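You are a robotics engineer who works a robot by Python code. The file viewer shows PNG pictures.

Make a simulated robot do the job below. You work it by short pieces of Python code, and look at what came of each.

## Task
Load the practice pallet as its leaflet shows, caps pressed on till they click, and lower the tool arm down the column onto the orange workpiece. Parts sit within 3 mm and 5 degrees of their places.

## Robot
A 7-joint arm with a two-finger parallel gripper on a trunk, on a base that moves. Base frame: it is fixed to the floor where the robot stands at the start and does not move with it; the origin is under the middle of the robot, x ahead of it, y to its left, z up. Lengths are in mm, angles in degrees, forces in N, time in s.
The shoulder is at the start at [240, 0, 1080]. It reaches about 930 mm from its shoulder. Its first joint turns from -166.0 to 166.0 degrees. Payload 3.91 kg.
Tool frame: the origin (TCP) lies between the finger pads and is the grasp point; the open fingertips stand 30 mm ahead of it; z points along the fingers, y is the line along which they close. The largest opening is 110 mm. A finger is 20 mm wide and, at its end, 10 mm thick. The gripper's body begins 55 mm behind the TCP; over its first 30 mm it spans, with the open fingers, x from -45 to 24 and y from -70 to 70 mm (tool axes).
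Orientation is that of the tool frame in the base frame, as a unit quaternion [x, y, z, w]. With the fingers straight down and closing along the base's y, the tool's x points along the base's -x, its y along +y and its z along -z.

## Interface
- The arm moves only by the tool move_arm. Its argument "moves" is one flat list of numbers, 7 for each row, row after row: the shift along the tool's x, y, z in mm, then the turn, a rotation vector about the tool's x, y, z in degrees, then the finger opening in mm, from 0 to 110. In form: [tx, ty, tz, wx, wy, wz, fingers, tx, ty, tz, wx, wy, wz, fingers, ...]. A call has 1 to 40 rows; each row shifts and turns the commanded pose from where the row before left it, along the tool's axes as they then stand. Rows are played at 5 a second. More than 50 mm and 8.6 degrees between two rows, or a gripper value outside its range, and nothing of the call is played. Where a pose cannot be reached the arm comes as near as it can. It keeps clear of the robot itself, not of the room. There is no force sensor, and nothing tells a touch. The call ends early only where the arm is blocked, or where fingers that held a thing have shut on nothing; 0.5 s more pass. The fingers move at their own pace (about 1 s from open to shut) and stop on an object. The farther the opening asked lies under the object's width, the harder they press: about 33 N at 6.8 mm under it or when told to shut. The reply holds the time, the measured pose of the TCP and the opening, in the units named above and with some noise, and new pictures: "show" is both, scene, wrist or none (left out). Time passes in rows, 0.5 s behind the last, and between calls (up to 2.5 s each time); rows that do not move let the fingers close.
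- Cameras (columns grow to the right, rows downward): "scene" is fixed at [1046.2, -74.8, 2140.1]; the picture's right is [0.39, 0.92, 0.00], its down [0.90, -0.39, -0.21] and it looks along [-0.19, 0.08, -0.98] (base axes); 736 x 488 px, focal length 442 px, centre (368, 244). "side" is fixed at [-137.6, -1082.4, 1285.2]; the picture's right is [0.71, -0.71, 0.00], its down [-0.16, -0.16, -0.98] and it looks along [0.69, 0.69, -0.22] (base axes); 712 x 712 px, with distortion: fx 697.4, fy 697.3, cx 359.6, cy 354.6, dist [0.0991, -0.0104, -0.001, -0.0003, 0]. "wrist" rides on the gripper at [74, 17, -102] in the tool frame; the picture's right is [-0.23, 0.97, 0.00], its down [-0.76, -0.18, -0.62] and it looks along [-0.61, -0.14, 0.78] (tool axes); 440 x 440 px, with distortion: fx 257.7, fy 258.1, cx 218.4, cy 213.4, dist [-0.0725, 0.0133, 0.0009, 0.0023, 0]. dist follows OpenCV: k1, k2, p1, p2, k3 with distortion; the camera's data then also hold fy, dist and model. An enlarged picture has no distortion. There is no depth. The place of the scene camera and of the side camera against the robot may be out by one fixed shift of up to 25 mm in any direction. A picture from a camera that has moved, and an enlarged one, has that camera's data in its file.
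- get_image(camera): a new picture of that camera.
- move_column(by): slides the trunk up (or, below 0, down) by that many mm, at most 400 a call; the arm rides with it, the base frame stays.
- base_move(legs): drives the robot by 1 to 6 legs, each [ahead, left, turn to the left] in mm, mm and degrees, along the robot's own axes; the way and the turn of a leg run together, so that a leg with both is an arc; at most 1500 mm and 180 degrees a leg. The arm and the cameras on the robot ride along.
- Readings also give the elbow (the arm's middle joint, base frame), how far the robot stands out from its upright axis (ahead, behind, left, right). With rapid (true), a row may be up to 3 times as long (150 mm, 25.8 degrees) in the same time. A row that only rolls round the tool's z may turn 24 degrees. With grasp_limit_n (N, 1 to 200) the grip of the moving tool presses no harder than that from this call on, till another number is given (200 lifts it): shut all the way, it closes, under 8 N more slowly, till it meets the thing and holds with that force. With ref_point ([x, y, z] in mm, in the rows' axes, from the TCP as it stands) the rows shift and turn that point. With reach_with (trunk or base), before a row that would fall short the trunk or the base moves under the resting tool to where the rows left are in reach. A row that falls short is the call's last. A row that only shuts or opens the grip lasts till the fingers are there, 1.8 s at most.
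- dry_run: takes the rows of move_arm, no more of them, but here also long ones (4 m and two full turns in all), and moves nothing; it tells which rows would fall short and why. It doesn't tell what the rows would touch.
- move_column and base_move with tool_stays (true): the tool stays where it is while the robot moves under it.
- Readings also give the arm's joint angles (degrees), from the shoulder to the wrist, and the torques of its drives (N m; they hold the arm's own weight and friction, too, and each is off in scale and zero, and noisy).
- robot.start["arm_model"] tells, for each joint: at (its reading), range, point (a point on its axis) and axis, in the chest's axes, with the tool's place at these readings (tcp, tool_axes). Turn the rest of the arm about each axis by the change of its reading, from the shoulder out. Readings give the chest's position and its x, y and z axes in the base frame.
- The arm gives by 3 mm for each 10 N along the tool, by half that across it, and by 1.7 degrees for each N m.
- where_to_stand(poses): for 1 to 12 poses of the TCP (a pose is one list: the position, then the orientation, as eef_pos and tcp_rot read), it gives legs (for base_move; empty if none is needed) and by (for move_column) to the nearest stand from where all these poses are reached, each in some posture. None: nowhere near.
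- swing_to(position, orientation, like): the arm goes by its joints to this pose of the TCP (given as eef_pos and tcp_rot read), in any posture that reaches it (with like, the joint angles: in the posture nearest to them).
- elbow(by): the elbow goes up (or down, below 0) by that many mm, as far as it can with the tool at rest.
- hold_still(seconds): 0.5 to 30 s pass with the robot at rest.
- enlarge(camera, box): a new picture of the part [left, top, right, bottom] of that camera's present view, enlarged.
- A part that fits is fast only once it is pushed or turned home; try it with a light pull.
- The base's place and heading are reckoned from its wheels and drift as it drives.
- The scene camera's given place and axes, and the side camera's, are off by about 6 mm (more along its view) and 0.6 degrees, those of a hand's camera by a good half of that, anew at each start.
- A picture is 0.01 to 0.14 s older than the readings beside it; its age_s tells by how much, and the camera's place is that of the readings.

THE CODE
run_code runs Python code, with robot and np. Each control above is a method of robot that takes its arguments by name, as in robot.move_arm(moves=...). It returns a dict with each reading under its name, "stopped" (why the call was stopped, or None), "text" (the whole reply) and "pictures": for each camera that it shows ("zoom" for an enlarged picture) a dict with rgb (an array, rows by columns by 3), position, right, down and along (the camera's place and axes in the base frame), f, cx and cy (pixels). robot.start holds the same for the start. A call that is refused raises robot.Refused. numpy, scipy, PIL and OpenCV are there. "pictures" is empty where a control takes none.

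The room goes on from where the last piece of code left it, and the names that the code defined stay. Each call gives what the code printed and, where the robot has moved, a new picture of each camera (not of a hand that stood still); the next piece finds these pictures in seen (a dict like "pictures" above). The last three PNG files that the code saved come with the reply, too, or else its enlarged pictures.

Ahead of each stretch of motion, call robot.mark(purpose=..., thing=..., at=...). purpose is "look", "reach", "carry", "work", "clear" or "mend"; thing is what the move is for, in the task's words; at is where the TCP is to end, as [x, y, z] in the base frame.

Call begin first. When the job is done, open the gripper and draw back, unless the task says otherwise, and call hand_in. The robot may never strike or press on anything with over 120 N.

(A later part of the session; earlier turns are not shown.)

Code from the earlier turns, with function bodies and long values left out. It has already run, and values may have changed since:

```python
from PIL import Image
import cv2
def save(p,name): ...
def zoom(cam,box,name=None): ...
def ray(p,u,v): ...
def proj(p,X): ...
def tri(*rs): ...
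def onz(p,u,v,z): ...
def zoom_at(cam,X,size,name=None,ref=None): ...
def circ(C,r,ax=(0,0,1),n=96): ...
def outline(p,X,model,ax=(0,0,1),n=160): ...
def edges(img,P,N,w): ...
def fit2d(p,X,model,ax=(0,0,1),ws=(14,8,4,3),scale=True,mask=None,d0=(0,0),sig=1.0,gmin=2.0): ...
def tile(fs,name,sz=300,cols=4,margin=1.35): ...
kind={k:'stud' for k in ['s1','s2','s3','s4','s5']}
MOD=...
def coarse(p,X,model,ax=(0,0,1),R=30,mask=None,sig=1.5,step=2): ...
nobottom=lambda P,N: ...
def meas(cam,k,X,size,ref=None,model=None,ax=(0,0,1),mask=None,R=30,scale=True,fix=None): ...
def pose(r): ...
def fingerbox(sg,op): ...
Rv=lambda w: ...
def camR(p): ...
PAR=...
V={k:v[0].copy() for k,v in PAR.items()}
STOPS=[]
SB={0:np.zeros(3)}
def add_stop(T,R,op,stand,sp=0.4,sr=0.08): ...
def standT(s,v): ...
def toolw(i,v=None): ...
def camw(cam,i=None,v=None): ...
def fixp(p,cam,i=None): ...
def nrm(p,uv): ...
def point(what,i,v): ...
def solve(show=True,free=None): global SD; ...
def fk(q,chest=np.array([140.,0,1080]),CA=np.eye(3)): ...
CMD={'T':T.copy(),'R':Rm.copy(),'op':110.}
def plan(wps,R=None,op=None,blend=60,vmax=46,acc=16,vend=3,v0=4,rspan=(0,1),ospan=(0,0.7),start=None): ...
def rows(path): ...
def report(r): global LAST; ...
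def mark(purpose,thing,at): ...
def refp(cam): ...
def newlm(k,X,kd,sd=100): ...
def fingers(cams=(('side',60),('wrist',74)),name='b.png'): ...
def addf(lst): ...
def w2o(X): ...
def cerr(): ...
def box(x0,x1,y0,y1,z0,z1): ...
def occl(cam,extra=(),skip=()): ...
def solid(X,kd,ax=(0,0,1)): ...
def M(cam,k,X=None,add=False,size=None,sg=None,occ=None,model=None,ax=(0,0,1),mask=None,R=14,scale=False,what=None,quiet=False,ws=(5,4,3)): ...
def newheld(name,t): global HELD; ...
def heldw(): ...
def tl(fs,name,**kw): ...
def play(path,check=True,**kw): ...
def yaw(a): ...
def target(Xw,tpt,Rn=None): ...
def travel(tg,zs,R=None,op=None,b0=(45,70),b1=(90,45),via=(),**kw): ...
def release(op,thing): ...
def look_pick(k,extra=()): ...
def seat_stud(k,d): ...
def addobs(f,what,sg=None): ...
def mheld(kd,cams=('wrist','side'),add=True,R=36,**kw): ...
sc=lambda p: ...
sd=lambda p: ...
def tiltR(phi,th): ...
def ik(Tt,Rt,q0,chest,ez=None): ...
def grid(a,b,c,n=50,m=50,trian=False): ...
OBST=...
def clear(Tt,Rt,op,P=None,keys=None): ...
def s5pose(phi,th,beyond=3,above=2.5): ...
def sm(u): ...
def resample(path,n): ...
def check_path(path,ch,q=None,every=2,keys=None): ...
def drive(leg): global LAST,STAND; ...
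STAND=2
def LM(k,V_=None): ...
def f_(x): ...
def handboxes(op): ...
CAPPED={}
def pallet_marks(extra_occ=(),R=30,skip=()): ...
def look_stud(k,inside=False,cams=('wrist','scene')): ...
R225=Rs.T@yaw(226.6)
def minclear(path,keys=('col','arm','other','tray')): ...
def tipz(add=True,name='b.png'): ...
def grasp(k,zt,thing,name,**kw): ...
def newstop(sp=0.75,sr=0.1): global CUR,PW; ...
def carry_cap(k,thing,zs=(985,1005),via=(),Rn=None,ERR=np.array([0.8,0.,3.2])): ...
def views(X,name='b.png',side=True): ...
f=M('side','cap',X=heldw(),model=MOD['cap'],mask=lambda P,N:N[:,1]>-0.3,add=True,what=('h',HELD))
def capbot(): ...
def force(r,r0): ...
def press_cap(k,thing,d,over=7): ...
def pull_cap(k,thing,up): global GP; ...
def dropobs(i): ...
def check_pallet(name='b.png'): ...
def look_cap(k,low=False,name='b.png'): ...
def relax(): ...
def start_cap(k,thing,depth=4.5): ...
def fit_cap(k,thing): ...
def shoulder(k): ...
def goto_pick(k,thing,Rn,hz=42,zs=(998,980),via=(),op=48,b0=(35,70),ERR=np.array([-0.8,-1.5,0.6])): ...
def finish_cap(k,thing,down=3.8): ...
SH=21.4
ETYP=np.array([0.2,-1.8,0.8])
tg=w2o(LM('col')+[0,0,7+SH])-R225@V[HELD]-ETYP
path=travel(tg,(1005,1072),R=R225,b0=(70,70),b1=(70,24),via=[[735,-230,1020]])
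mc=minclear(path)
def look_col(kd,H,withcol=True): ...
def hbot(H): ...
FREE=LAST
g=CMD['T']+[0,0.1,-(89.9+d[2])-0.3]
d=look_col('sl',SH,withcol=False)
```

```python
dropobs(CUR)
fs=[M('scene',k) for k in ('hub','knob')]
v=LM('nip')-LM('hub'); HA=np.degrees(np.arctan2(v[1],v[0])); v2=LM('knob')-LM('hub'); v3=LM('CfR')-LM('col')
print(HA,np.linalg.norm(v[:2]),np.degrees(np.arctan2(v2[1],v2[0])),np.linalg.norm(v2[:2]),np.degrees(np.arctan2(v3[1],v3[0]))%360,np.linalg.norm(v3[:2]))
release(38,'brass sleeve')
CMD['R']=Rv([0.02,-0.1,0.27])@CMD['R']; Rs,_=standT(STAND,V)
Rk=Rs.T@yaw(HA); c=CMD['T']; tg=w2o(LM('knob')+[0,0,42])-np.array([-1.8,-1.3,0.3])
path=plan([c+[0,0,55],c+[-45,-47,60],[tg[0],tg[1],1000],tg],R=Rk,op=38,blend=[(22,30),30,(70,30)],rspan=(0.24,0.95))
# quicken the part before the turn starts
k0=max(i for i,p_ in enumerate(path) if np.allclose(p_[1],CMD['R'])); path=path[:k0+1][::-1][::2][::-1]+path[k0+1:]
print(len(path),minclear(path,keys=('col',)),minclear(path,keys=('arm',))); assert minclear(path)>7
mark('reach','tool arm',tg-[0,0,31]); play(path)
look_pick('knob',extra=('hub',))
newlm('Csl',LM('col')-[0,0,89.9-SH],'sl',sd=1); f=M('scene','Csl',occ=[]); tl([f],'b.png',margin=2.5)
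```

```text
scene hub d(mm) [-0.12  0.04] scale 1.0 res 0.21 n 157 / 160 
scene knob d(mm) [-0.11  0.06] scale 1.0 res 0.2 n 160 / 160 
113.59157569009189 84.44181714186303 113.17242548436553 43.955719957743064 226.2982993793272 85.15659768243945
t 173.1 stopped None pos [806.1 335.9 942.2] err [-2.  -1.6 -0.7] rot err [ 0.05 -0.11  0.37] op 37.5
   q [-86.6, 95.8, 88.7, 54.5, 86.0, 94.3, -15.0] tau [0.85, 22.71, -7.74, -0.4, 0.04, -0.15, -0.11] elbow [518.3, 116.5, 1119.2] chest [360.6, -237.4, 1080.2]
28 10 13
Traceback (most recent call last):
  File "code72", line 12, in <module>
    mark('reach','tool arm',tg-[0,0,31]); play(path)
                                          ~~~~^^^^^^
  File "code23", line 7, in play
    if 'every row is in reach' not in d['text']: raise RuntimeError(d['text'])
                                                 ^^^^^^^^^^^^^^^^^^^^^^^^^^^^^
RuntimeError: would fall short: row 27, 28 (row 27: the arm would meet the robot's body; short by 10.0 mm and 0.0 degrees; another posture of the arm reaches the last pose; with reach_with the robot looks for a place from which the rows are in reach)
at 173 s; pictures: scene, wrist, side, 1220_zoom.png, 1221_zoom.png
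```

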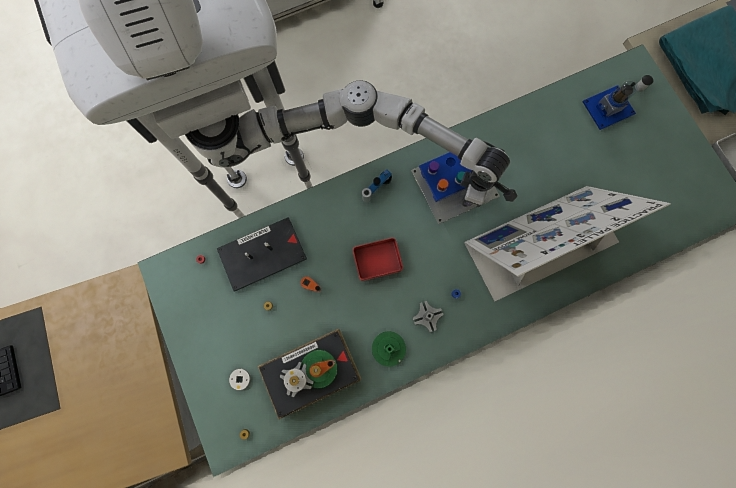

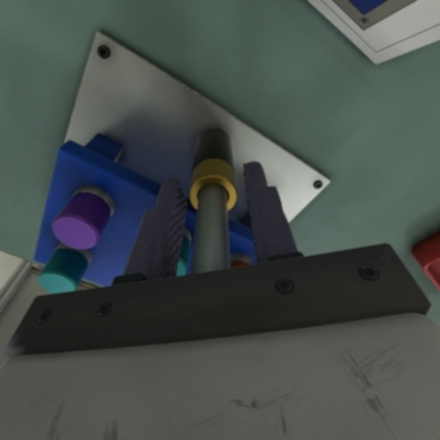

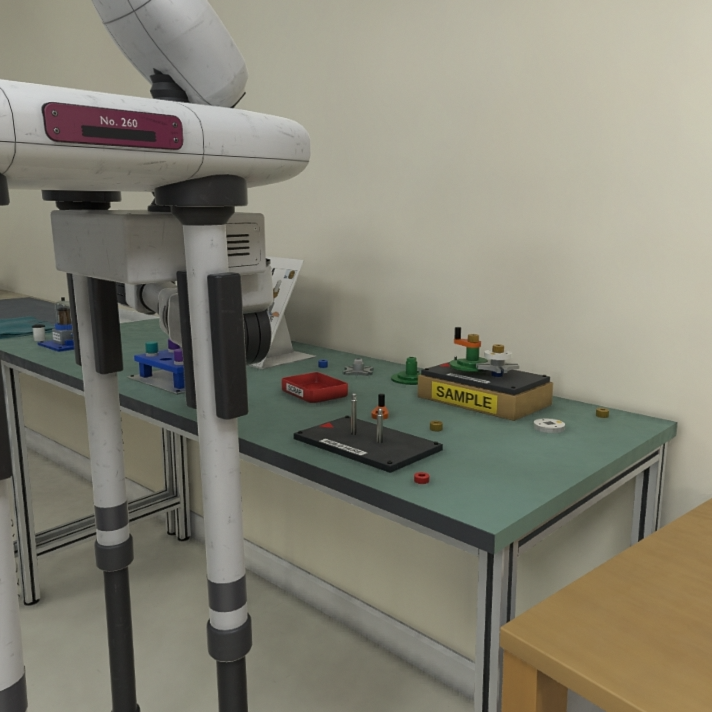

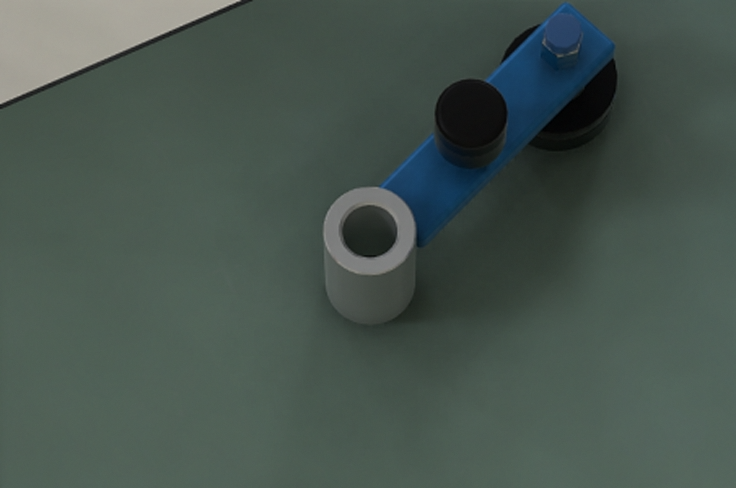

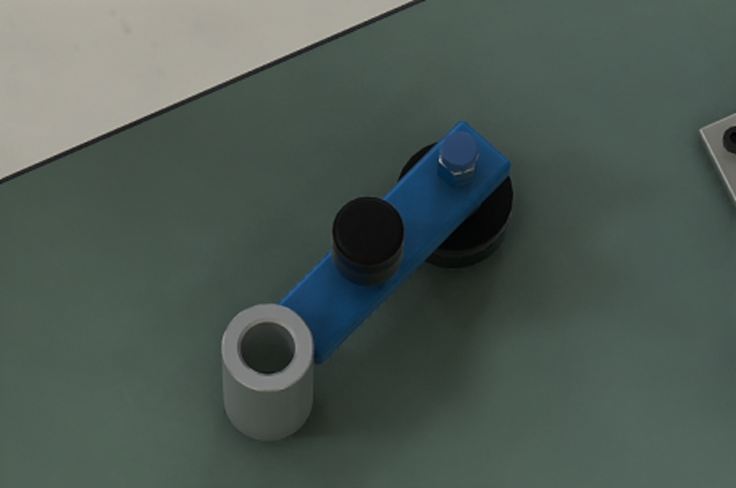

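```python
top=np.array([tg[0]+8,tg[1]+12,1000])
path=plan([c+[0,0,55],c+[-45,-47,60],top],R=Rk,op=38,blend=[(22,30),30],rspan=(0.28,1.0))
k0=max(i for i,p_ in enumerate(path) if np.allclose(p_[1],CMD['R'])); path=path[:k0+1][::-1][::2][::-1]+path[k0+1:]
print(len(path),minclear(path)); assert minclear(path)>7
mark('reach','tool arm',tg-[0,0,31]); play(path); newstop(); e0=STOPS[CUR]['T']-CMD['T']; Rr0=STOPS[CUR]['R']
r=robot.base_move(legs=[[-130,80,0]],tool_stays=True); print(r['text'])
prev=V['stand2'].copy(); STAND=3; SB[3]=np.array(r['robot x, y, heading']); PAR['stand3']=(prev,np.array([8,8,0.7])); V['stand3']=prev.copy(); report(r)
newstop(); CMD['T']=STOPS[CUR]['T']-[0,0,0.3]; STOPS[CUR]['cmd']=CMD['T'].copy()
fs=[M('wrist',k,R=60) for k in ('hub','knob','nip')]
newlm('Csl',LM('col')-[0,0,89.9-SH],'sl',sd=1); fs+=[M('scene','Csl',occ=[]),M('side','Csl',occ=[])]; tl(fs,'a.png',margin=1.8,cols=5,sz=240)
fingers(cams=(('side',60),))
```

```text
26 10
t 179.1 stopped None pos [ 663.4  121.1 1000.2] err [-1.8 -0.3  0.2] rot err [ 0.07 -0.32 -0.02] op 37.5
   q [-117.0, 86.5, 67.5, 118.2, 82.2, 111.2, 64.6] tau [1.09, 15.71, -8.82, -0.95, -0.12, 0.05, -0.1] elbow [326.5, 100.8, 1067.3] chest [361.4, -236.8, 1077.7]
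stop [662.97 121.77 999.8 ] err [-2.21  0.41 -0.2 ] [-0.05 -0.14 -0.02]
time: 183.1
eef_pos: [661.3, 120.5, 999.4]
tcp_rot: [0.836, -0.549, 0.002, -0.001]
opening: 37.5
joint angles: [-96.0, 90.9, 71.0, 114.1, 81.2, 106.8, 47.0]
joint torques: [1.03, 15.31, -8.91, -1.12, 0.01, -0.06, -0.06]
elbow: [322.1, 204.7, 1094.1]
trunk travel left (down, up): [-593.0, 89.0]
robot x, y, heading: [93.0, -157.0, -0.4]
stands out: [632.0, 340.0, 423.0, 340.0]
chest position: [229.1, -157.6, 1078.3]
chest axes: [[1.0, -0.0037, -0.0002], [0.0037, 1.0, 0.0], [0.0002, 0.0, 1.0]]
t 183.1 stopped None pos [661.3 120.5 999.4] err [-3.9 -0.9 -0.6] rot err [-0.03 -0.25  0.13] op 37.5
   q [-96.0, 90.9, 71.0, 114.1, 81.2, 106.8, 47.0] tau [1.03, 15.31, -8.91, -1.12, 0.01, -0.06, -0.06] elbow [322.1, 204.7, 1094.1] chest [229.1, -157.6, 1078.3]
stop [660.84 121.06 999.29] err [-4.34 -0.3  -0.71] [-0.   -0.09 -0.05]
wrist hub d(mm) [-0.7  0.6] scale 1.0 res 0.21 n 160 / 160 
wrist knob d(mm) [-0.56  0.47] scale 1.0 res 0.38 n 156 / 160 
wrist nip d(mm) [-1.05  0.82] scale 1.0 res 0.47 n 137 / 140 
scene Csl d(mm) [0.02 0.33] scale 1.0 res 0.28 n 126 / 160 
side Csl d(mm) [ 0.55 -0.47] scale 1.0 res 0.19 n 51 / 160 BAD
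side 1 [[305.0, 356.0], [403.0, 365.0]]
side -1 [[302.0, 347.0], [398.0, 356.0]]
at 183 s; pictures: scene, wrist, side, a.png, b.png
```

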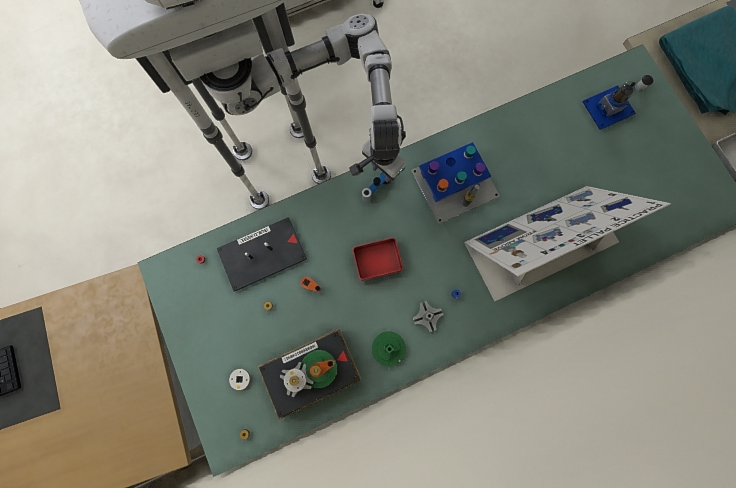

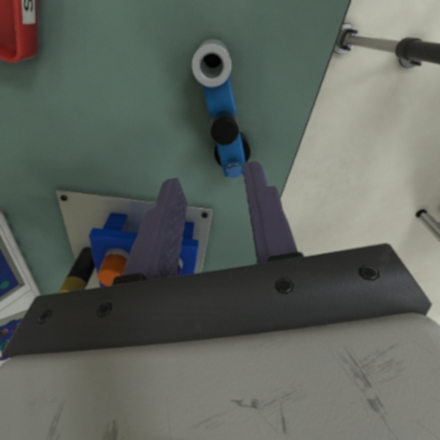

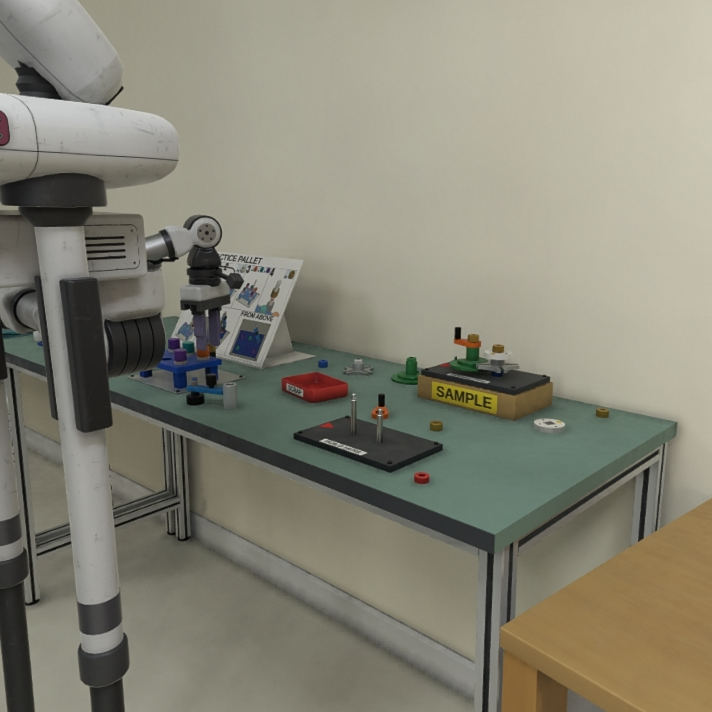

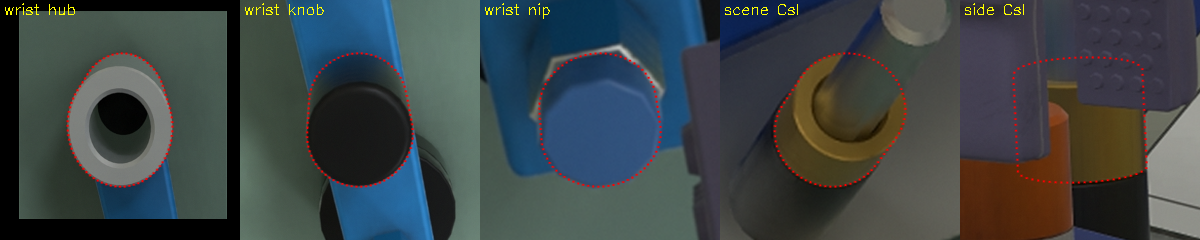

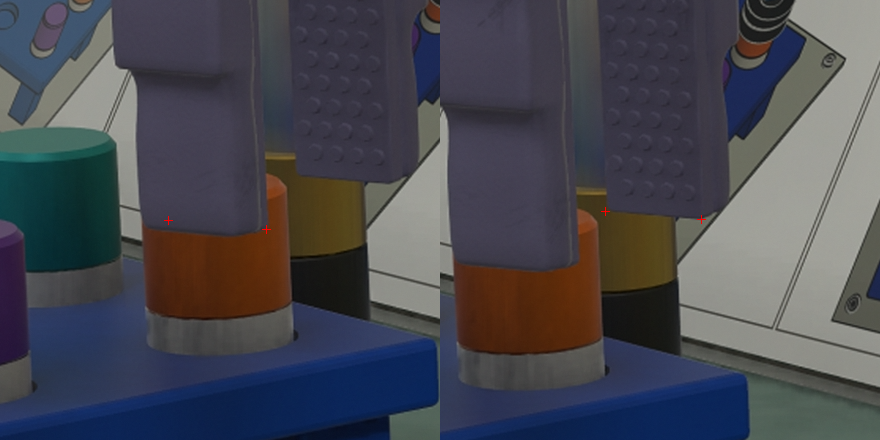

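```python
for f in fs[:3]: addobs(f,f['k'])
M('wrist','CfR',add=True); tipz()
for k in ('CfM','CnR','CfL'): M('side',k,add=True)
solve(show=['stand3','hub','knob','nip','CfR','colrel','st%d'%CUR])
v=LM('nip')-LM('hub'); HA=np.degrees(np.arctan2(v[1],v[0])); print(HA,np.linalg.norm(v[:2]))
g=target(LM('knob'),np.array([0,0,10.])); mark('reach','tool arm',g)
play(plan([g+[0,0,45],g+[0,0,27]],blend=[(20,12)],acc=10))
assert look_pick('knob',extra=('hub',))
g=target(LM('knob'),np.array([0,0,9.7])); play(plan([g],acc=10)+[(g,CMD['R'],0.)]); newstop()
T1,R1=toolw(CUR); AP={'hub':'hub','knob':'knob','nip':'nip'}
for k in AP:
    t=R1.T@(LM(k)-T1); print(k,t.round(2)); PAR['A'+k]=(t,np.array([1.5,2,1.2])); V['A'+k]=t.copy()
def armw(k): return point(('h','A'+k),CUR,V)
def marm(pairs,R=20,add=True):
    return [M(c_,k,X=armw(k),add=add,what=('h','A'+k),R=R,scale=(c_=='wrist' and k=='hub'),mask=nobottom if (k=='nip' and c_=='side') else None) for c_,k in pairs]
for R_ in (25,8):
    fs=marm([('wrist','hub'),('wrist','knob'),('side','hub'),('side','nip')],R=R_); tipz(); solve(show=['Ahub','Aknob','Anip','st%d'%CUR],free=['Ahub','Aknob','Anip','st%d'%CUR])
tl(fs,'a.png',margin=1.6); zoom_at('side',LM('knob')-[0,0,25],70,'c.png',ref=refp('side'))
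```

```text
wrist CfR d(mm) [-0.6  -0.02] scale 1.0 res 0.21 n 71 / 70 
tip 1 dz mm -0.13 True
tip -1 dz mm 1.4 False
side CfM d(mm) [-0.01 -0.09] scale 1.0 res 0.28 n 112 / 160 
side CnR d(mm) [0.05 0.52] scale 1.0 res 0.47 n 122 / 160 
side CfL d(mm) [-0.15 -0.12] scale 1.0 res 0.29 n 148 / 160 
rms 0.38 []
stand3 [-3.78  0.17  0.39] +- [1.05 1.54 0.13]
hub [667.24  71.55] +- [0.25 0.23]
knob [649.8  112.01 914.23] +- [0.27 0.29 0.62]
nip [633.62 149.48 904.38] +- [0.25 0.3  0.34]
CfR [740.43 279.79 935.26] +- [0.23 0.22 0.29]
colrel [60.02  0.01 89.84] +- [0.12 0.05 0.13]
st69 [-0.   -0.01  0.24  0.   -0.    0.  ] +- [0.75 0.75 0.24 0.09 0.1  0.1 ]
113.33913565881727 84.87575839207682
t 184.5 stopped None pos [655.9 108.5 952.5] err [0.5 0.5 1.8] rot err [-0.03 -0.25  0.13] op 37.5
   q [-98.8, 93.9, 80.1, 118.5, 81.8, 96.7, 46.0] tau [0.95, 14.63, -9.19, -1.13, 0.01, -0.06, -0.07] elbow [309.4, 203.8, 1112.1] chest [228.9, -157.6, 1078.8]
stop [655.93 109.67 952.18] err [0.56 1.62 1.49] [ 0.01 -0.22 -0.01]
wrist knob d(mm) [0.42 1.07] scale 1.0027 res 0.28 n 151 / 160 
side knob d(mm) [ 0.21 -0.14] scale 1.0 res 0.46 n 125 / 143 
wrist hub d(mm) [0.25 1.04] scale 1.0 res 0.51 n 129 / 160 
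rms 0.38 []
knob [649.82 111.94 914.41] +- [0.23 0.24 0.28]
zt [848.35] +- [0.21]
st70 [ 0.25 -0.3  -0.77 -0.    0.01 -0.04] +- [0.54 0.54 0.42 0.1  0.1  0.09]
good True top in tool [ 0.53  1.51 36.99] ERR [0.81 1.32 0.72]
t 186.2 stopped None pos [653.  107.4 923.3] err [-1.3  0.4 -0.1] rot err [ 0.07 -0.32 -0.02] op 21.1
   q [-99.4, 92.1, 83.3, 120.0, 84.9, 94.6, 45.6] tau [0.35, 14.6, -9.05, -0.55, -0.04, -0.05, -0.03] elbow [306.5, 203.5, 1099.6] chest [228.9, -157.6, 1078.8]
stop [653.02 107.84 923.7 ] err [-1.27  0.87  0.31] [ 0.09 -0.09 -0.01]
hub [44.45 -1.9  25.62]
knob [ 0.42 -2.1   9.29]
nip [-40.46  -2.3   19.36]
wrist hub d(mm) [2.38 0.4 ] scale 0.9995 res 0.53 n 136 / 160 
wrist knob d(mm) [2.03 0.55] scale 1.0 res 0.49 n 69 / 81 
side hub d(mm) [-0.77  0.14] scale 1.0 res 0.19 n 159 / 160 
side nip d(mm) [-0.62  0.34] scale 1.0 res 0.24 n 106 / 106 
tip 1 dz mm 0.84 True
tip -1 dz mm 0.85 True
rms 0.38 []
Ahub [43.92  0.33 24.48] +- [0.1  0.08 0.29]
Aknob [-0.49 -0.24  9.  ] +- [0.75 0.21 1.04]
Anip [-41.52  -1.47  18.81] +- [0.97 1.4  0.49]
st71 [ 0.51 -0.64 -0.77 -0.   -0.    0.01] +- [0.45 0.61 0.25 0.1  0.1  0.1 ]
wrist hub d(mm) [ 0.13 -0.04] scale 0.997 res 0.3 n 160 / 160 
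wrist knob d(mm) [0.13 0.02] scale 1.0 res 0.39 n 72 / 77 
side hub d(mm) [0.11 0.01] scale 1.0 res 0.29 n 160 / 160 
side nip d(mm) [-0.02 -0.01] scale 1.0 res 0.23 n 106 / 106 
tip 1 dz mm -0.22 True
tip -1 dz mm -0.31 True
rms 0.38 []
Ahub [43.84  0.4  24.8 ] +- [0.1  0.08 0.29]
Aknob [-0.53 -0.13  8.99] +- [0.76 0.24 1.04]
Anip [-41.51  -1.26  19.06] +- [0.97 1.4  0.49]
st71 [ 0.65 -0.64 -0.49 -0.   -0.01  0.01] +- [0.45 0.61 0.25 0.1  0.1  0.1 ]
at 186 s; pictures: scene, wrist, side, b.png, a.png, c.png
```

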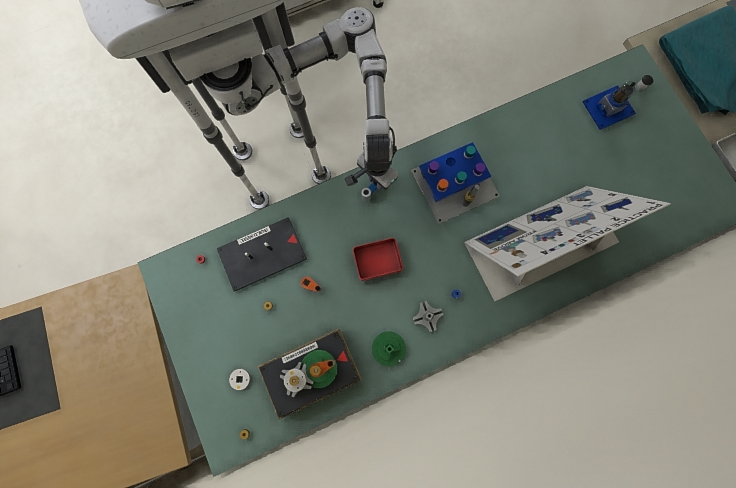

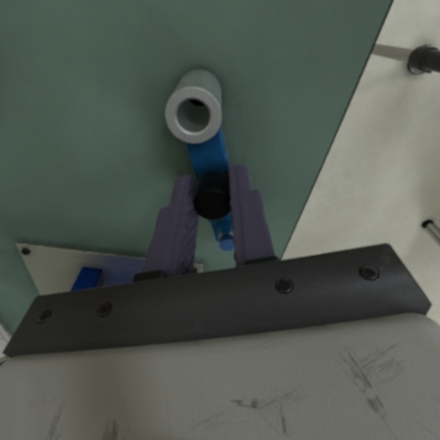

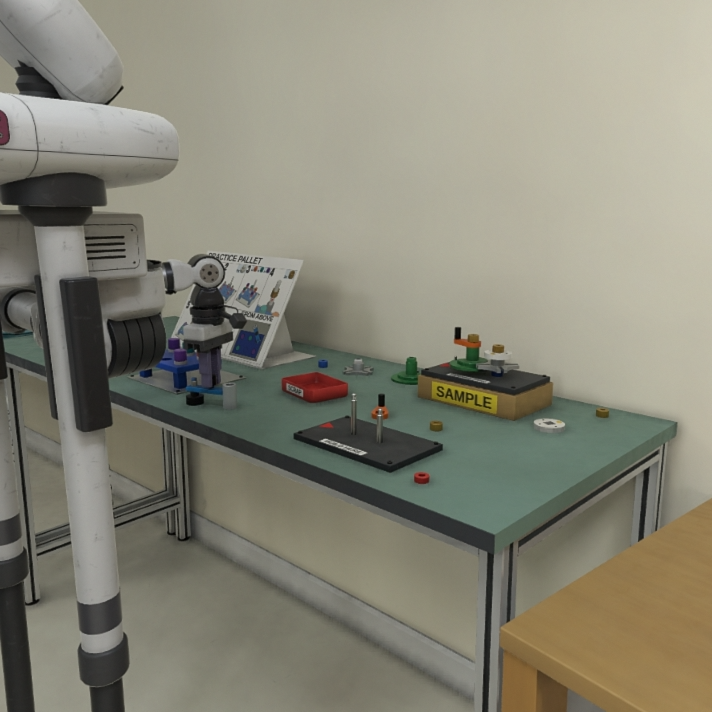

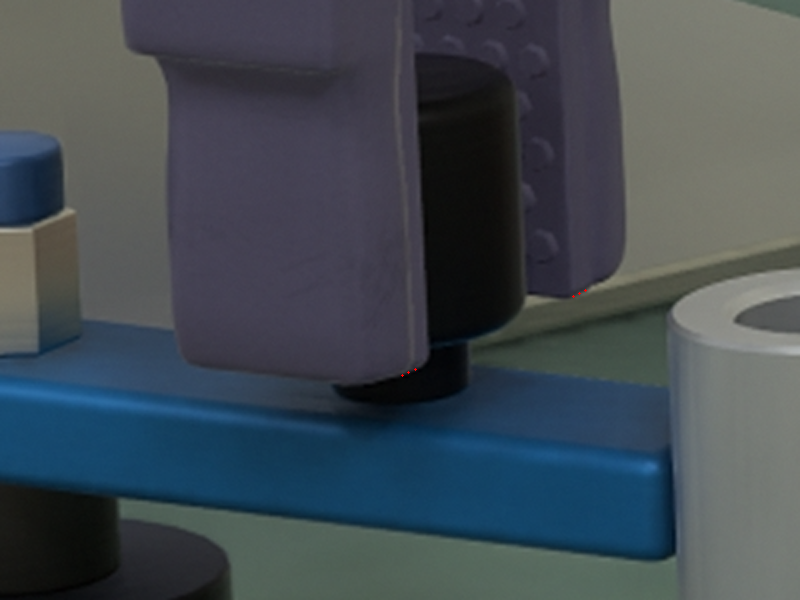

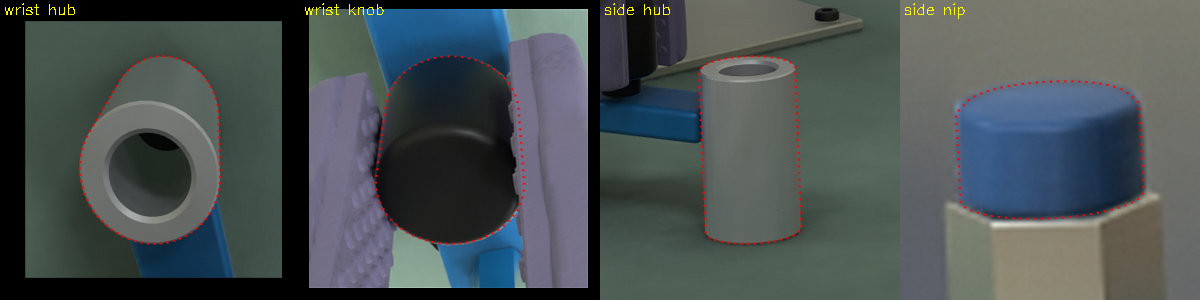

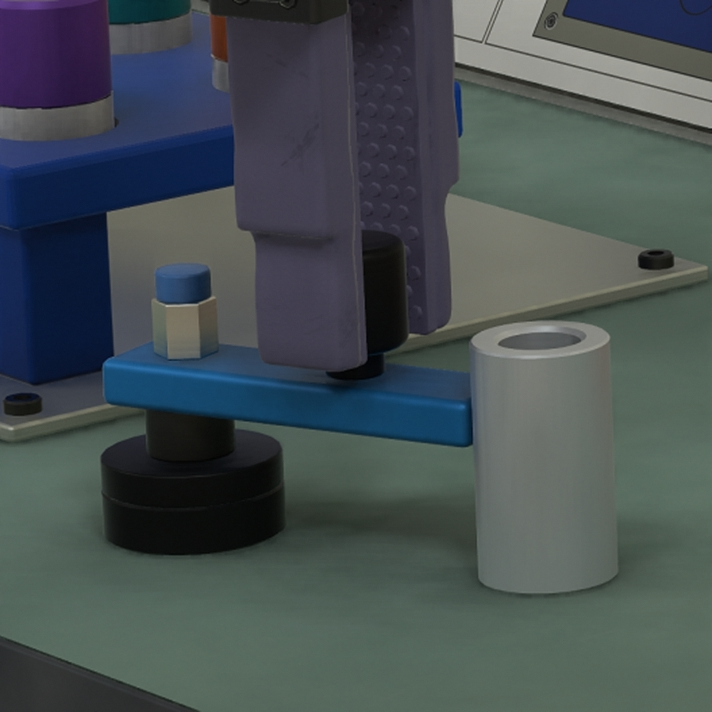

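```python
def nipw():
    return M('wrist','nip',X=armw('nip'),add=True,what=('h','Anip'),R=14,occ=occl('wrist',solid(armw('knob'),'knob')),mask=lambda P,N:N[:,1]>-0.3)
f=nipw(); solve(show=['Ahub','Aknob','Anip'],free=['Ahub','Aknob','Anip','st%d'%CUR])
AXA=toolw(CUR)[1].T@np.array([0,0,1.])
def armhead(): v=armw('nip')-armw('hub'); return np.degrees(np.arctan2(v[1],v[0]))%360
v3=LM('CfR')-LM('col'); HT=np.degrees(np.arctan2(v3[1],v3[0]))%360; turn=HT-armhead(); print(armhead(),HT,turn)
CMD['R']=Rv([0.04,-0.17,0])@CMD['R']
Rn=Rv([0,0,turn])@CMD['R']; HH=49.7
tg=w2o(LM('col')+[0,0,9+HH])-Rn@V['Ahub']-np.array([-0.3,0.6,0.5])
c=CMD['T']; path=plan([[c[0],c[1],1040],[tg[0],tg[1],tg[2]+24],tg],R=Rn,blend=[(85,100),(90,18)],rspan=(0.06,0.93))
Rs,ts=standT(STAND,V); ob=np.vstack([OBST['col'],OBST['pallet']]+[solid(LM('C'+k),'cap')[0] for k in CAPPED]); ab=box(-60,59,-19,19,8,75)
cl=[np.linalg.norm(np.maximum(np.maximum(ab.min(0)-X,X-ab.max(0)),0),axis=1).min() for X in [(ob-(Rs@T_+ts))@(Rs@R_) for T_,R_,_ in path]]; print(len(path),np.round(cl)); assert min(cl)>7
mark('carry','tool arm',tg-[0,0,77]); play(path); newstop(); FREE=LAST
def look_arm(R0=30):
    for R_ in (R0,8):
        fs=marm([('wrist','hub'),('side','hub')],R=R_)+[nipw()]
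        T1,R1=toolw(CUR); oc=solid(armw('hub'),'hub')+solid(armw('knob'),'knob')+[T1+box(-54,32,-11,11,36,47)@R1.T,T1+box(-60,-23,-19,19,46,75)@R1.T]
        fs+=pallet_marks(oc,R=R_,skip=['col']); solve(show=False,free=['Ahub','Aknob','Anip','st%d'%CUR,'stand3'])
    tl(fs,'a.png',sz=200,cols=6)
    d=armw('hub')-[0,0,HH]-LM('col'); print('>>> hub bottom - column top',d.round(2),'head - orange',(armw('nip')-[0,0,56]-LM('CfR')).round(2),'heading err',round(armhead()-HT,2),V['Ahub'].round(2),V['Anip'].round(2),'ERR',(w2o(toolw(CUR)[0])-CMD['T']).round(2))
    zoom_at('side',(armw('hub')+armw('nip'))/2-[0,0,45],70,'c.png',ref=refp('side')); return d
d=look_arm()
```

```text
wrist nip d(mm) [ 0.88 -0.08] scale 1.0 res 0.34 n 59 / 66 
rms 0.38 []
Ahub [43.84  0.41 24.79] +- [0.1  0.08 0.29]
Aknob [-0.53 -0.13  8.99] +- [0.76 0.24 1.04]
Anip [-41.13  -0.35  18.7 ] +- [0.31 0.19 0.28]
113.10836766513071 226.22738753910187 113.11901987397115
25 [75. 75. 76. 75. 74. 75. 77. 80. 83. 87. 89. 86. 82. 76. 68. 65. 66. 56. 44. 33. 25. 21. 21. 16.  7.]
t 191.7 stopped None pos [ 775.9  304.  1077. ] err [ 0.  -0.6 -0.1] rot err [-0.14 -0.1   0.01] op 21.1
   q [-74.4, 110.7, 91.8, 53.8, 72.0, 100.8, -27.2] tau [1.38, 23.21, -7.79, -2.49, -0.02, 0.03, -0.02] elbow [453.6, 159.2, 1205.0] chest [229.0, -157.5, 1078.3]
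stop [ 775.33  303.51 1076.47] err [-0.56 -1.09 -0.62] [-0.25 -0.05 -0.21]
wrist hub d(mm) [-0.01  0.02] scale 1.0029 res 0.29 n 152 / 160 
side hub d(mm) [0.79 0.93] scale 1.0 res 0.25 n 52 / 133 BAD
wrist nip d(mm) [0.11 0.07] scale 1.0 res 0.45 n 61 / 62 
marks [('nM', [-1.0, 4.0], 160, 160, True), ('CnL', [-1.0, 4.0], 160, 160, True), ('CfR', [-2.0, -11.0], 47, 52, True), ('CfM', [-2.0, 5.0], 79, 77, True), ('CfL', [-2.0, 4.0], 157, 160, True)]
rms 0.52 [(('wrist', 72, 'CfR'), [0.3, 9.1])]
wrist hub d(mm) [0.01 0.01] scale 1.0026 res 0.3 n 152 / 160 
side hub d(mm) [0.2  0.91] scale 1.0 res 0.26 n 53 / 133 BAD
wrist nip d(mm) [0.06 0.08] scale 1.0 res 0.46 n 60 / 62 
marks [('nM', [0.0, 1.0], 160, 160, True), ('CnL', [0.0, 0.0], 159, 160, True), ('CfR', [1.0, 1.0], 48, 51, True), ('CfM', [-0.0, 1.0], 79, 79, True), ('CfL', [-0.0, -1.0], 142, 160, True)]
rms 0.38 []
>>> hub bottom - column top [ 0.36 -1.96  7.31] head - orange [ 0.31 -1.57 66.1 ] heading err -0.2 [43.82  0.39 24.8 ] [-41.12  -0.29  18.68] ERR [-0.17 -1.07 -1.1 ]
at 192 s; pictures: scene, wrist, side, a.png, c.png
```

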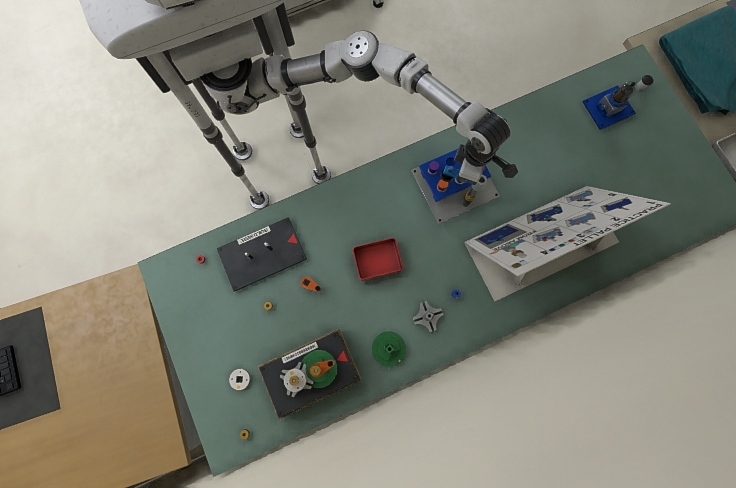

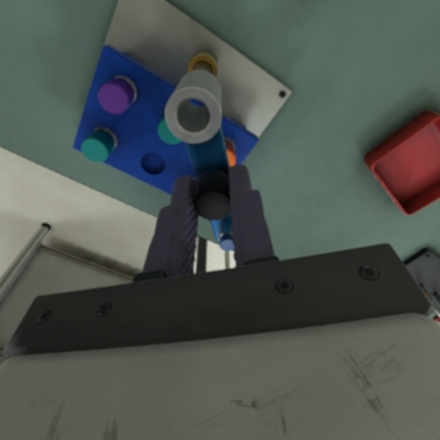

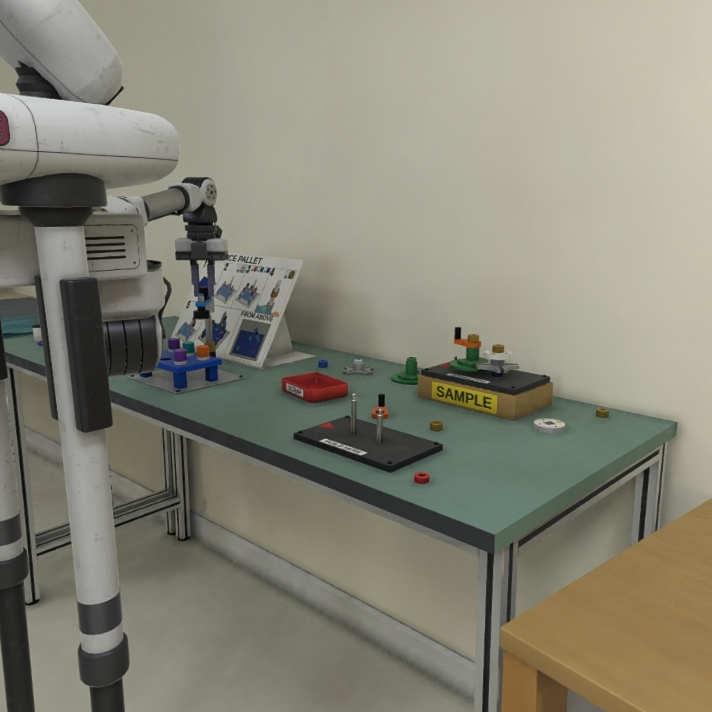

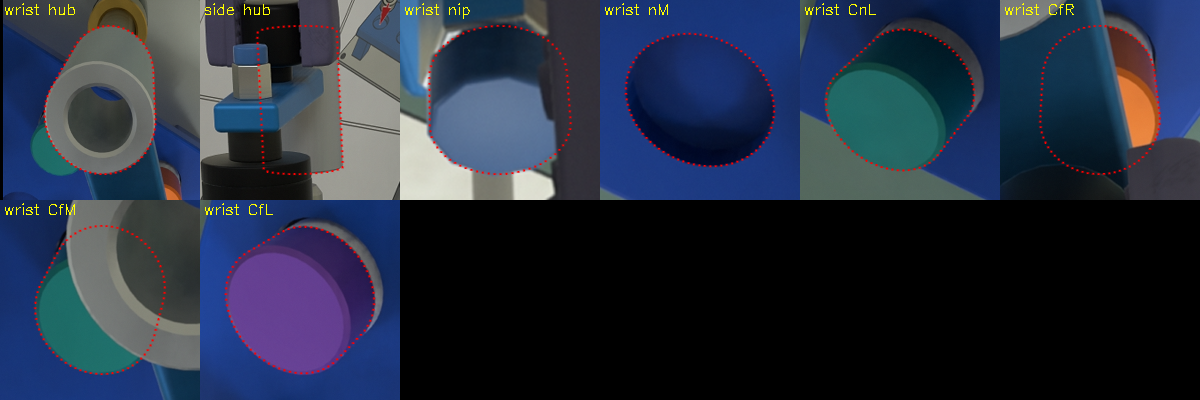

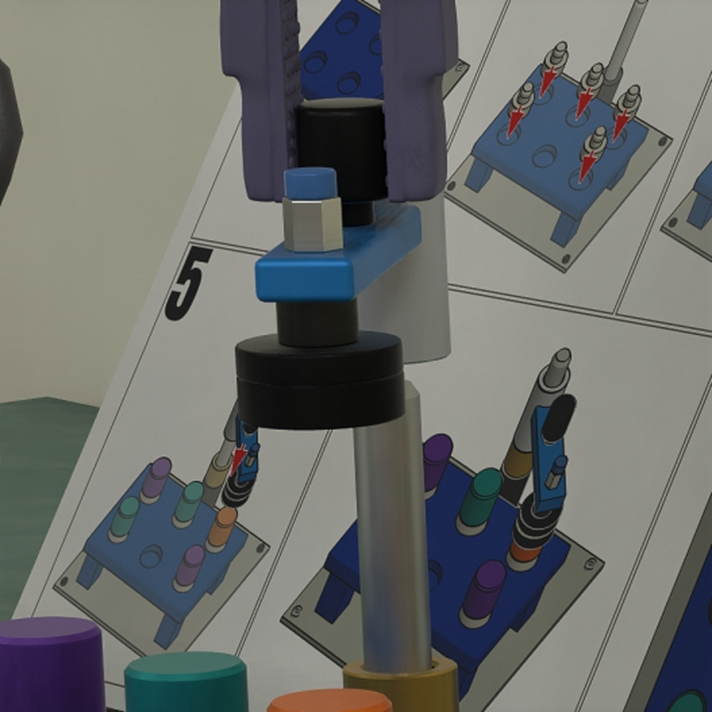

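```python
def look_arm(R0=20):
    for R_ in (R0,8):
        fs=marm([('wrist','hub'),('side','nip')],R=R_)+[nipw()]
        T1,R1=toolw(CUR); oc=solid(armw('hub'),'hub')+solid(armw('knob'),'knob')+[T1+box(-54,32,-11,11,36,47)@R1.T,T1+box(-60,-23,-19,19,46,75)@R1.T]
        fs+=pallet_marks(oc,R=R_,skip=['col','fR']); solve(show=False,free=['Ahub','Aknob','Anip','st%d'%CUR])
    tl(fs,'a.png',sz=180,cols=7)
    d=armw('hub')-toolw(CUR)[1]@AXA*HH-LM('col'); print('>>> hub bottom - column top',d.round(2),'head - orange',(armw('nip')-[0,0,56]-LM('CfR')).round(2),'heading err',round(armhead()-HT,2),V['Ahub'].round(2),V['Anip'].round(2),'ERR',(w2o(toolw(CUR)[0])-CMD['T']).round(2))
    zoom_at('side',(armw('hub')+armw('nip'))/2-[0,0,45],70,'c.png',ref=refp('side')); return d
hb=V['Ahub']-AXA*HH; Rn=Rv([0.2,0,0.2])@CMD['R']
g=target(LM('col')+[0,-0.3,1.5],hb,Rn); mark('carry','tool arm',g-[0,0,70])
play(plan([g],R=Rn,vmax=4)); newstop(); d=look_arm(); FREE=LAST
assert np.linalg.norm(d[:2])<1.5
g=CMD['T']+[-0.8*d[0],-0.8*d[1],-d[2]-14]
play(plan([g+[0,0,13.5],g],blend=[(1,1)],vmax=4)); print(force(LAST,FREE)); newstop(); d=look_arm()
```

```text
t 192.4 stopped None pos [ 775.9  306.4 1070.5] err [ 0.3  0.4 -0.7] rot err [-0.49 -0.04  0.17] op 21.1
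   q [-74.5, 110.3, 92.1, 53.8, 72.2, 100.3, -27.6] tau [1.17, 22.88, -7.71, -2.39, 0.08, -0.14, -0.09] elbow [454.4, 157.7, 1200.6] chest [229.0, -157.5, 1078.3]
stop [ 775.32  306.24 1070.16] err [-0.27  0.21 -1.01] [-0.51 -0.03  0.15]
wrist hub d(mm) [-0.  0.] scale 1.0026 res 0.29 n 143 / 160 
side nip d(mm) [ 0.95 -1.43] scale 1.0 res 0.02 n 58 / 54 
wrist nip d(mm) [0.05 0.12] scale 1.0 res 0.3 n 58 / 62 
marks [('nM', [1.0, -1.0], 160, 160, True), ('CnL', [2.0, 1.0], 158, 160, True), ('CfM', [-2.0, -1.0], 75, 76, True), ('CfL', [0.0, 2.0], 157, 160, True)]
rms 0.39 []
wrist hub d(mm) [0.   0.05] scale 1.0012 res 0.36 n 150 / 160 
side nip d(mm) [ 0.41 -0.18] scale 1.0 res 0.03 n 56 / 54 
wrist nip d(mm) [-0.01  0.12] scale 1.0 res 0.29 n 57 / 61 
marks [('nM', [0.0, -0.0], 160, 160, True), ('CnL', [1.0, -0.0], 160, 160, True), ('CfM', [-1.0, -1.0], 76, 76, True), ('CfL', [-1.0, 0.0], 155, 160, True)]
rms 0.39 []
>>> hub bottom - column top [0.25 0.6  2.49] head - orange [ 0.87  0.71 61.55] heading err 0.33 [43.78  0.37 24.8 ] [-41.07  -0.23  18.6 ] ERR [0.42 0.04 0.1 ]
t 193.8 stopped None pos [ 775.9  304.7 1055.3] err [ 0.5 -0.8  0.6] rot err [-0.39  0.    0.07] op 21.1
   q [-75.7, 109.2, 92.3, 56.5, 72.6, 98.6, -28.7] tau [0.32, 22.85, -8.18, -2.12, -0.09, 0.09, -0.08] elbow [446.6, 162.9, 1193.1] chest [229.1, -157.5, 1078.3]
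[ 0.8  0.9 -0.5]
stop [ 774.4   304.61 1054.63] err [-0.99 -0.94 -0.04] [-0.36 -0.15  0.08]
wrist hub d(mm) [ 0.03 -0.06] scale 1.004 res 0.25 n 160 / 160 
side nip d(mm) [ 0.7  -0.16] scale 1.0 res 0.03 n 57 / 54 
wrist nip d(mm) [0.   0.09] scale 1.0 res 0.25 n 61 / 61 
marks [('nM', [1.0, 3.0], 160, 160, True), ('CnL', [2.0, 3.0], 160, 160, True), ('CfM', [1.0, 5.0], 89, 91, True), ('CfL', [1.0, 5.0], 157, 160, True)]
rms 0.39 []
wrist hub d(mm) [-0.    0.01] scale 1.0028 res 0.29 n 160 / 160 
side nip d(mm) [ 0.29 -0.02] scale 1.0 res 0.05 n 55 / 54 
wrist nip d(mm) [-0.04  0.12] scale 1.0 res 0.3 n 61 / 61 
marks [('nM', [0.0, -0.0], 160, 160, True), ('CnL', [0.0, -0.0], 160, 160, True), ('CfM', [-0.0, 0.0], 90, 91, True), ('CfL', [-0.0, -0.0], 149, 160, True)]
rms 0.38 []
>>> hub bottom - column top [ -0.46  -0.29 -13.91] head - orange [ 0.06 -0.4  44.81] heading err 0.38 [43.82  0.4  24.79] [-41.03  -0.19  18.59] ERR [-0.33 -0.62  0.  ]
at 194 s; pictures: scene, wrist, side, a.png, c.png
```

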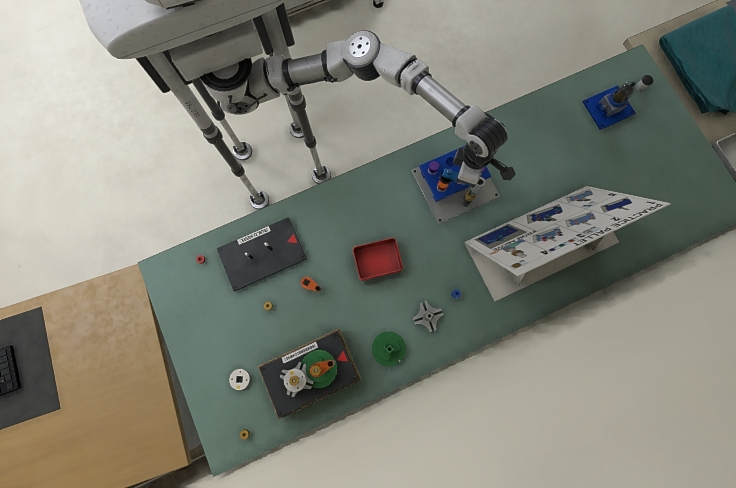

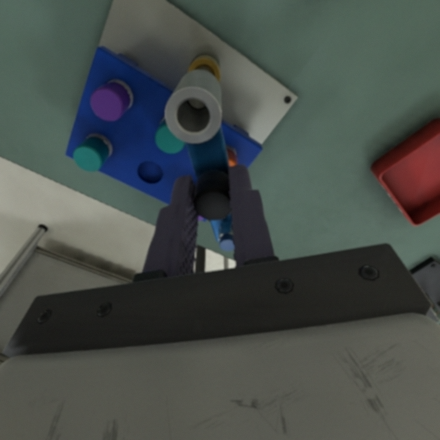

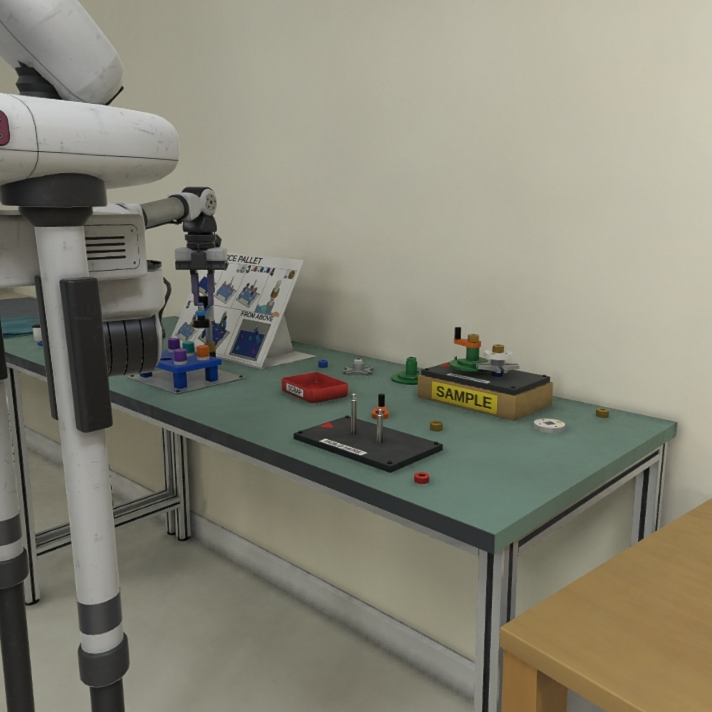

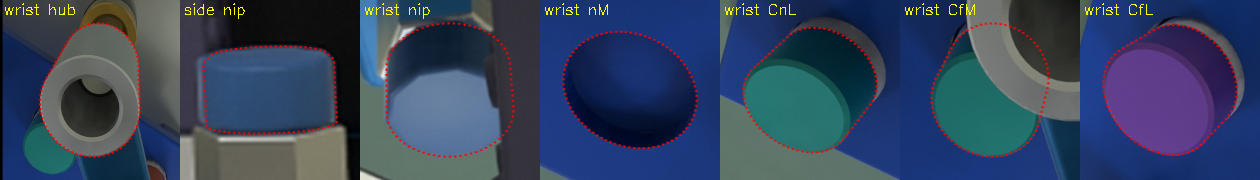

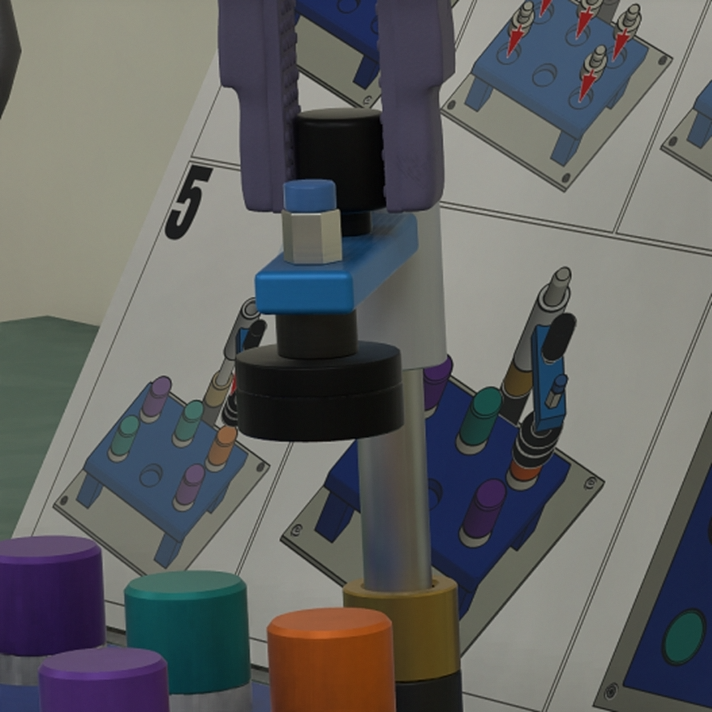

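```python
Rn=Rv([0.1,0,-0.15])@CMD['R']
g=target(LM('col')+[-0.1,-0.1,-56],hb,Rn); mark('carry','tool arm',g-[0,0,12.5])
play(plan([g],R=Rn,vmax=8,acc=5,vend=2,rspan=(0,0.5))); print(force(LAST,FREE)); newstop(); d=look_arm()
MOD['head']=[[(18,-38),(18.6,-38.6),(18.6,-55.5),(18.1,-56)]]; kind['head']='head'
fh=M('side','head',X=armw('nip'),scale=True,occ=[],mask=lambda P,N:N[:,1]>-0.5); fo=M('side','CfR',occ=[],scale=True,mask=lambda P,N:N[:,1]>-0.5)
def at_range(f,X): o,dd=f['ray']; return o+dd*((X-o)@dd)
print('head-orange by side view',at_range(fh,armw('nip'))-[0,0,56]-at_range(fo,LM('CfR'))); tl([fh,fo],'b.png',sz=400,margin=1.6)
```

```text
t 195.5 stopped None pos [ 776.4  304.9 1013.3] err [ 0.7 -0.8  0.8] rot err [-0.23 -0.01  0.07] op 21.1
   q [-77.0, 106.4, 93.7, 60.4, 74.2, 94.9, -30.2] tau [1.08, 22.45, -8.39, -2.17, -0.03, -0.08, -0.03] elbow [442.5, 170.7, 1177.6] chest [228.9, -157.5, 1078.4]
[ 0.1  0.6 -0.3]
stop [ 775.51  304.76 1012.53] err [-0.17 -0.93 -0.01] [-0.3  -0.05 -0.04]
wrist hub d(mm) [-0.02 -0.01] scale 1.002 res 0.22 n 159 / 160 
side nip d(mm) [ 0.55 -0.26] scale 1.0 res 0.25 n 55 / 52 
wrist nip d(mm) [-0.16  0.09] scale 1.0 res 0.28 n 62 / 61 
marks [('nM', [1.0, -1.0], 160, 160, True), ('CnL', [2.0, -1.0], 158, 160, True), ('CfM', [1.0, 0.0], 152, 152, True), ('CfL', [2.0, 0.0], 157, 160, True)]
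rms 0.39 []
wrist hub d(mm) [-0.03  0.03] scale 1.0022 res 0.24 n 160 / 160 
side nip d(mm) [0.51 0.06] scale 1.0 res 0.23 n 55 / 52 
wrist nip d(mm) [-0.13  0.11] scale 1.0 res 0.32 n 62 / 61 
marks [('nM', [0.0, -0.0], 160, 160, True), ('CnL', [0.0, -0.0], 158, 160, True), ('CfM', [0.0, 0.0], 150, 152, True), ('CfL', [-0.0, -0.0], 147, 160, True)]
rms 0.39 []
>>> hub bottom - column top [  0.06  -0.18 -55.83] head - orange [ 0.52 -0.21  2.84] heading err 0.18 [43.81  0.34 24.81] [-40.98  -0.21  18.6 ] ERR [-0.02 -0.8   0.21]
side head d(mm) [0.24 0.63] scale 0.9915 res 0.22 n 99 / 104 
side CfR d(mm) [0.11 0.16] scale 1.0063 res 0.23 n 114 / 114 
head-orange by side view [ 0.56561817 -0.32524136  2.38589454]
at 196 s; pictures: scene, wrist, side, a.png, c.png, b.png
```

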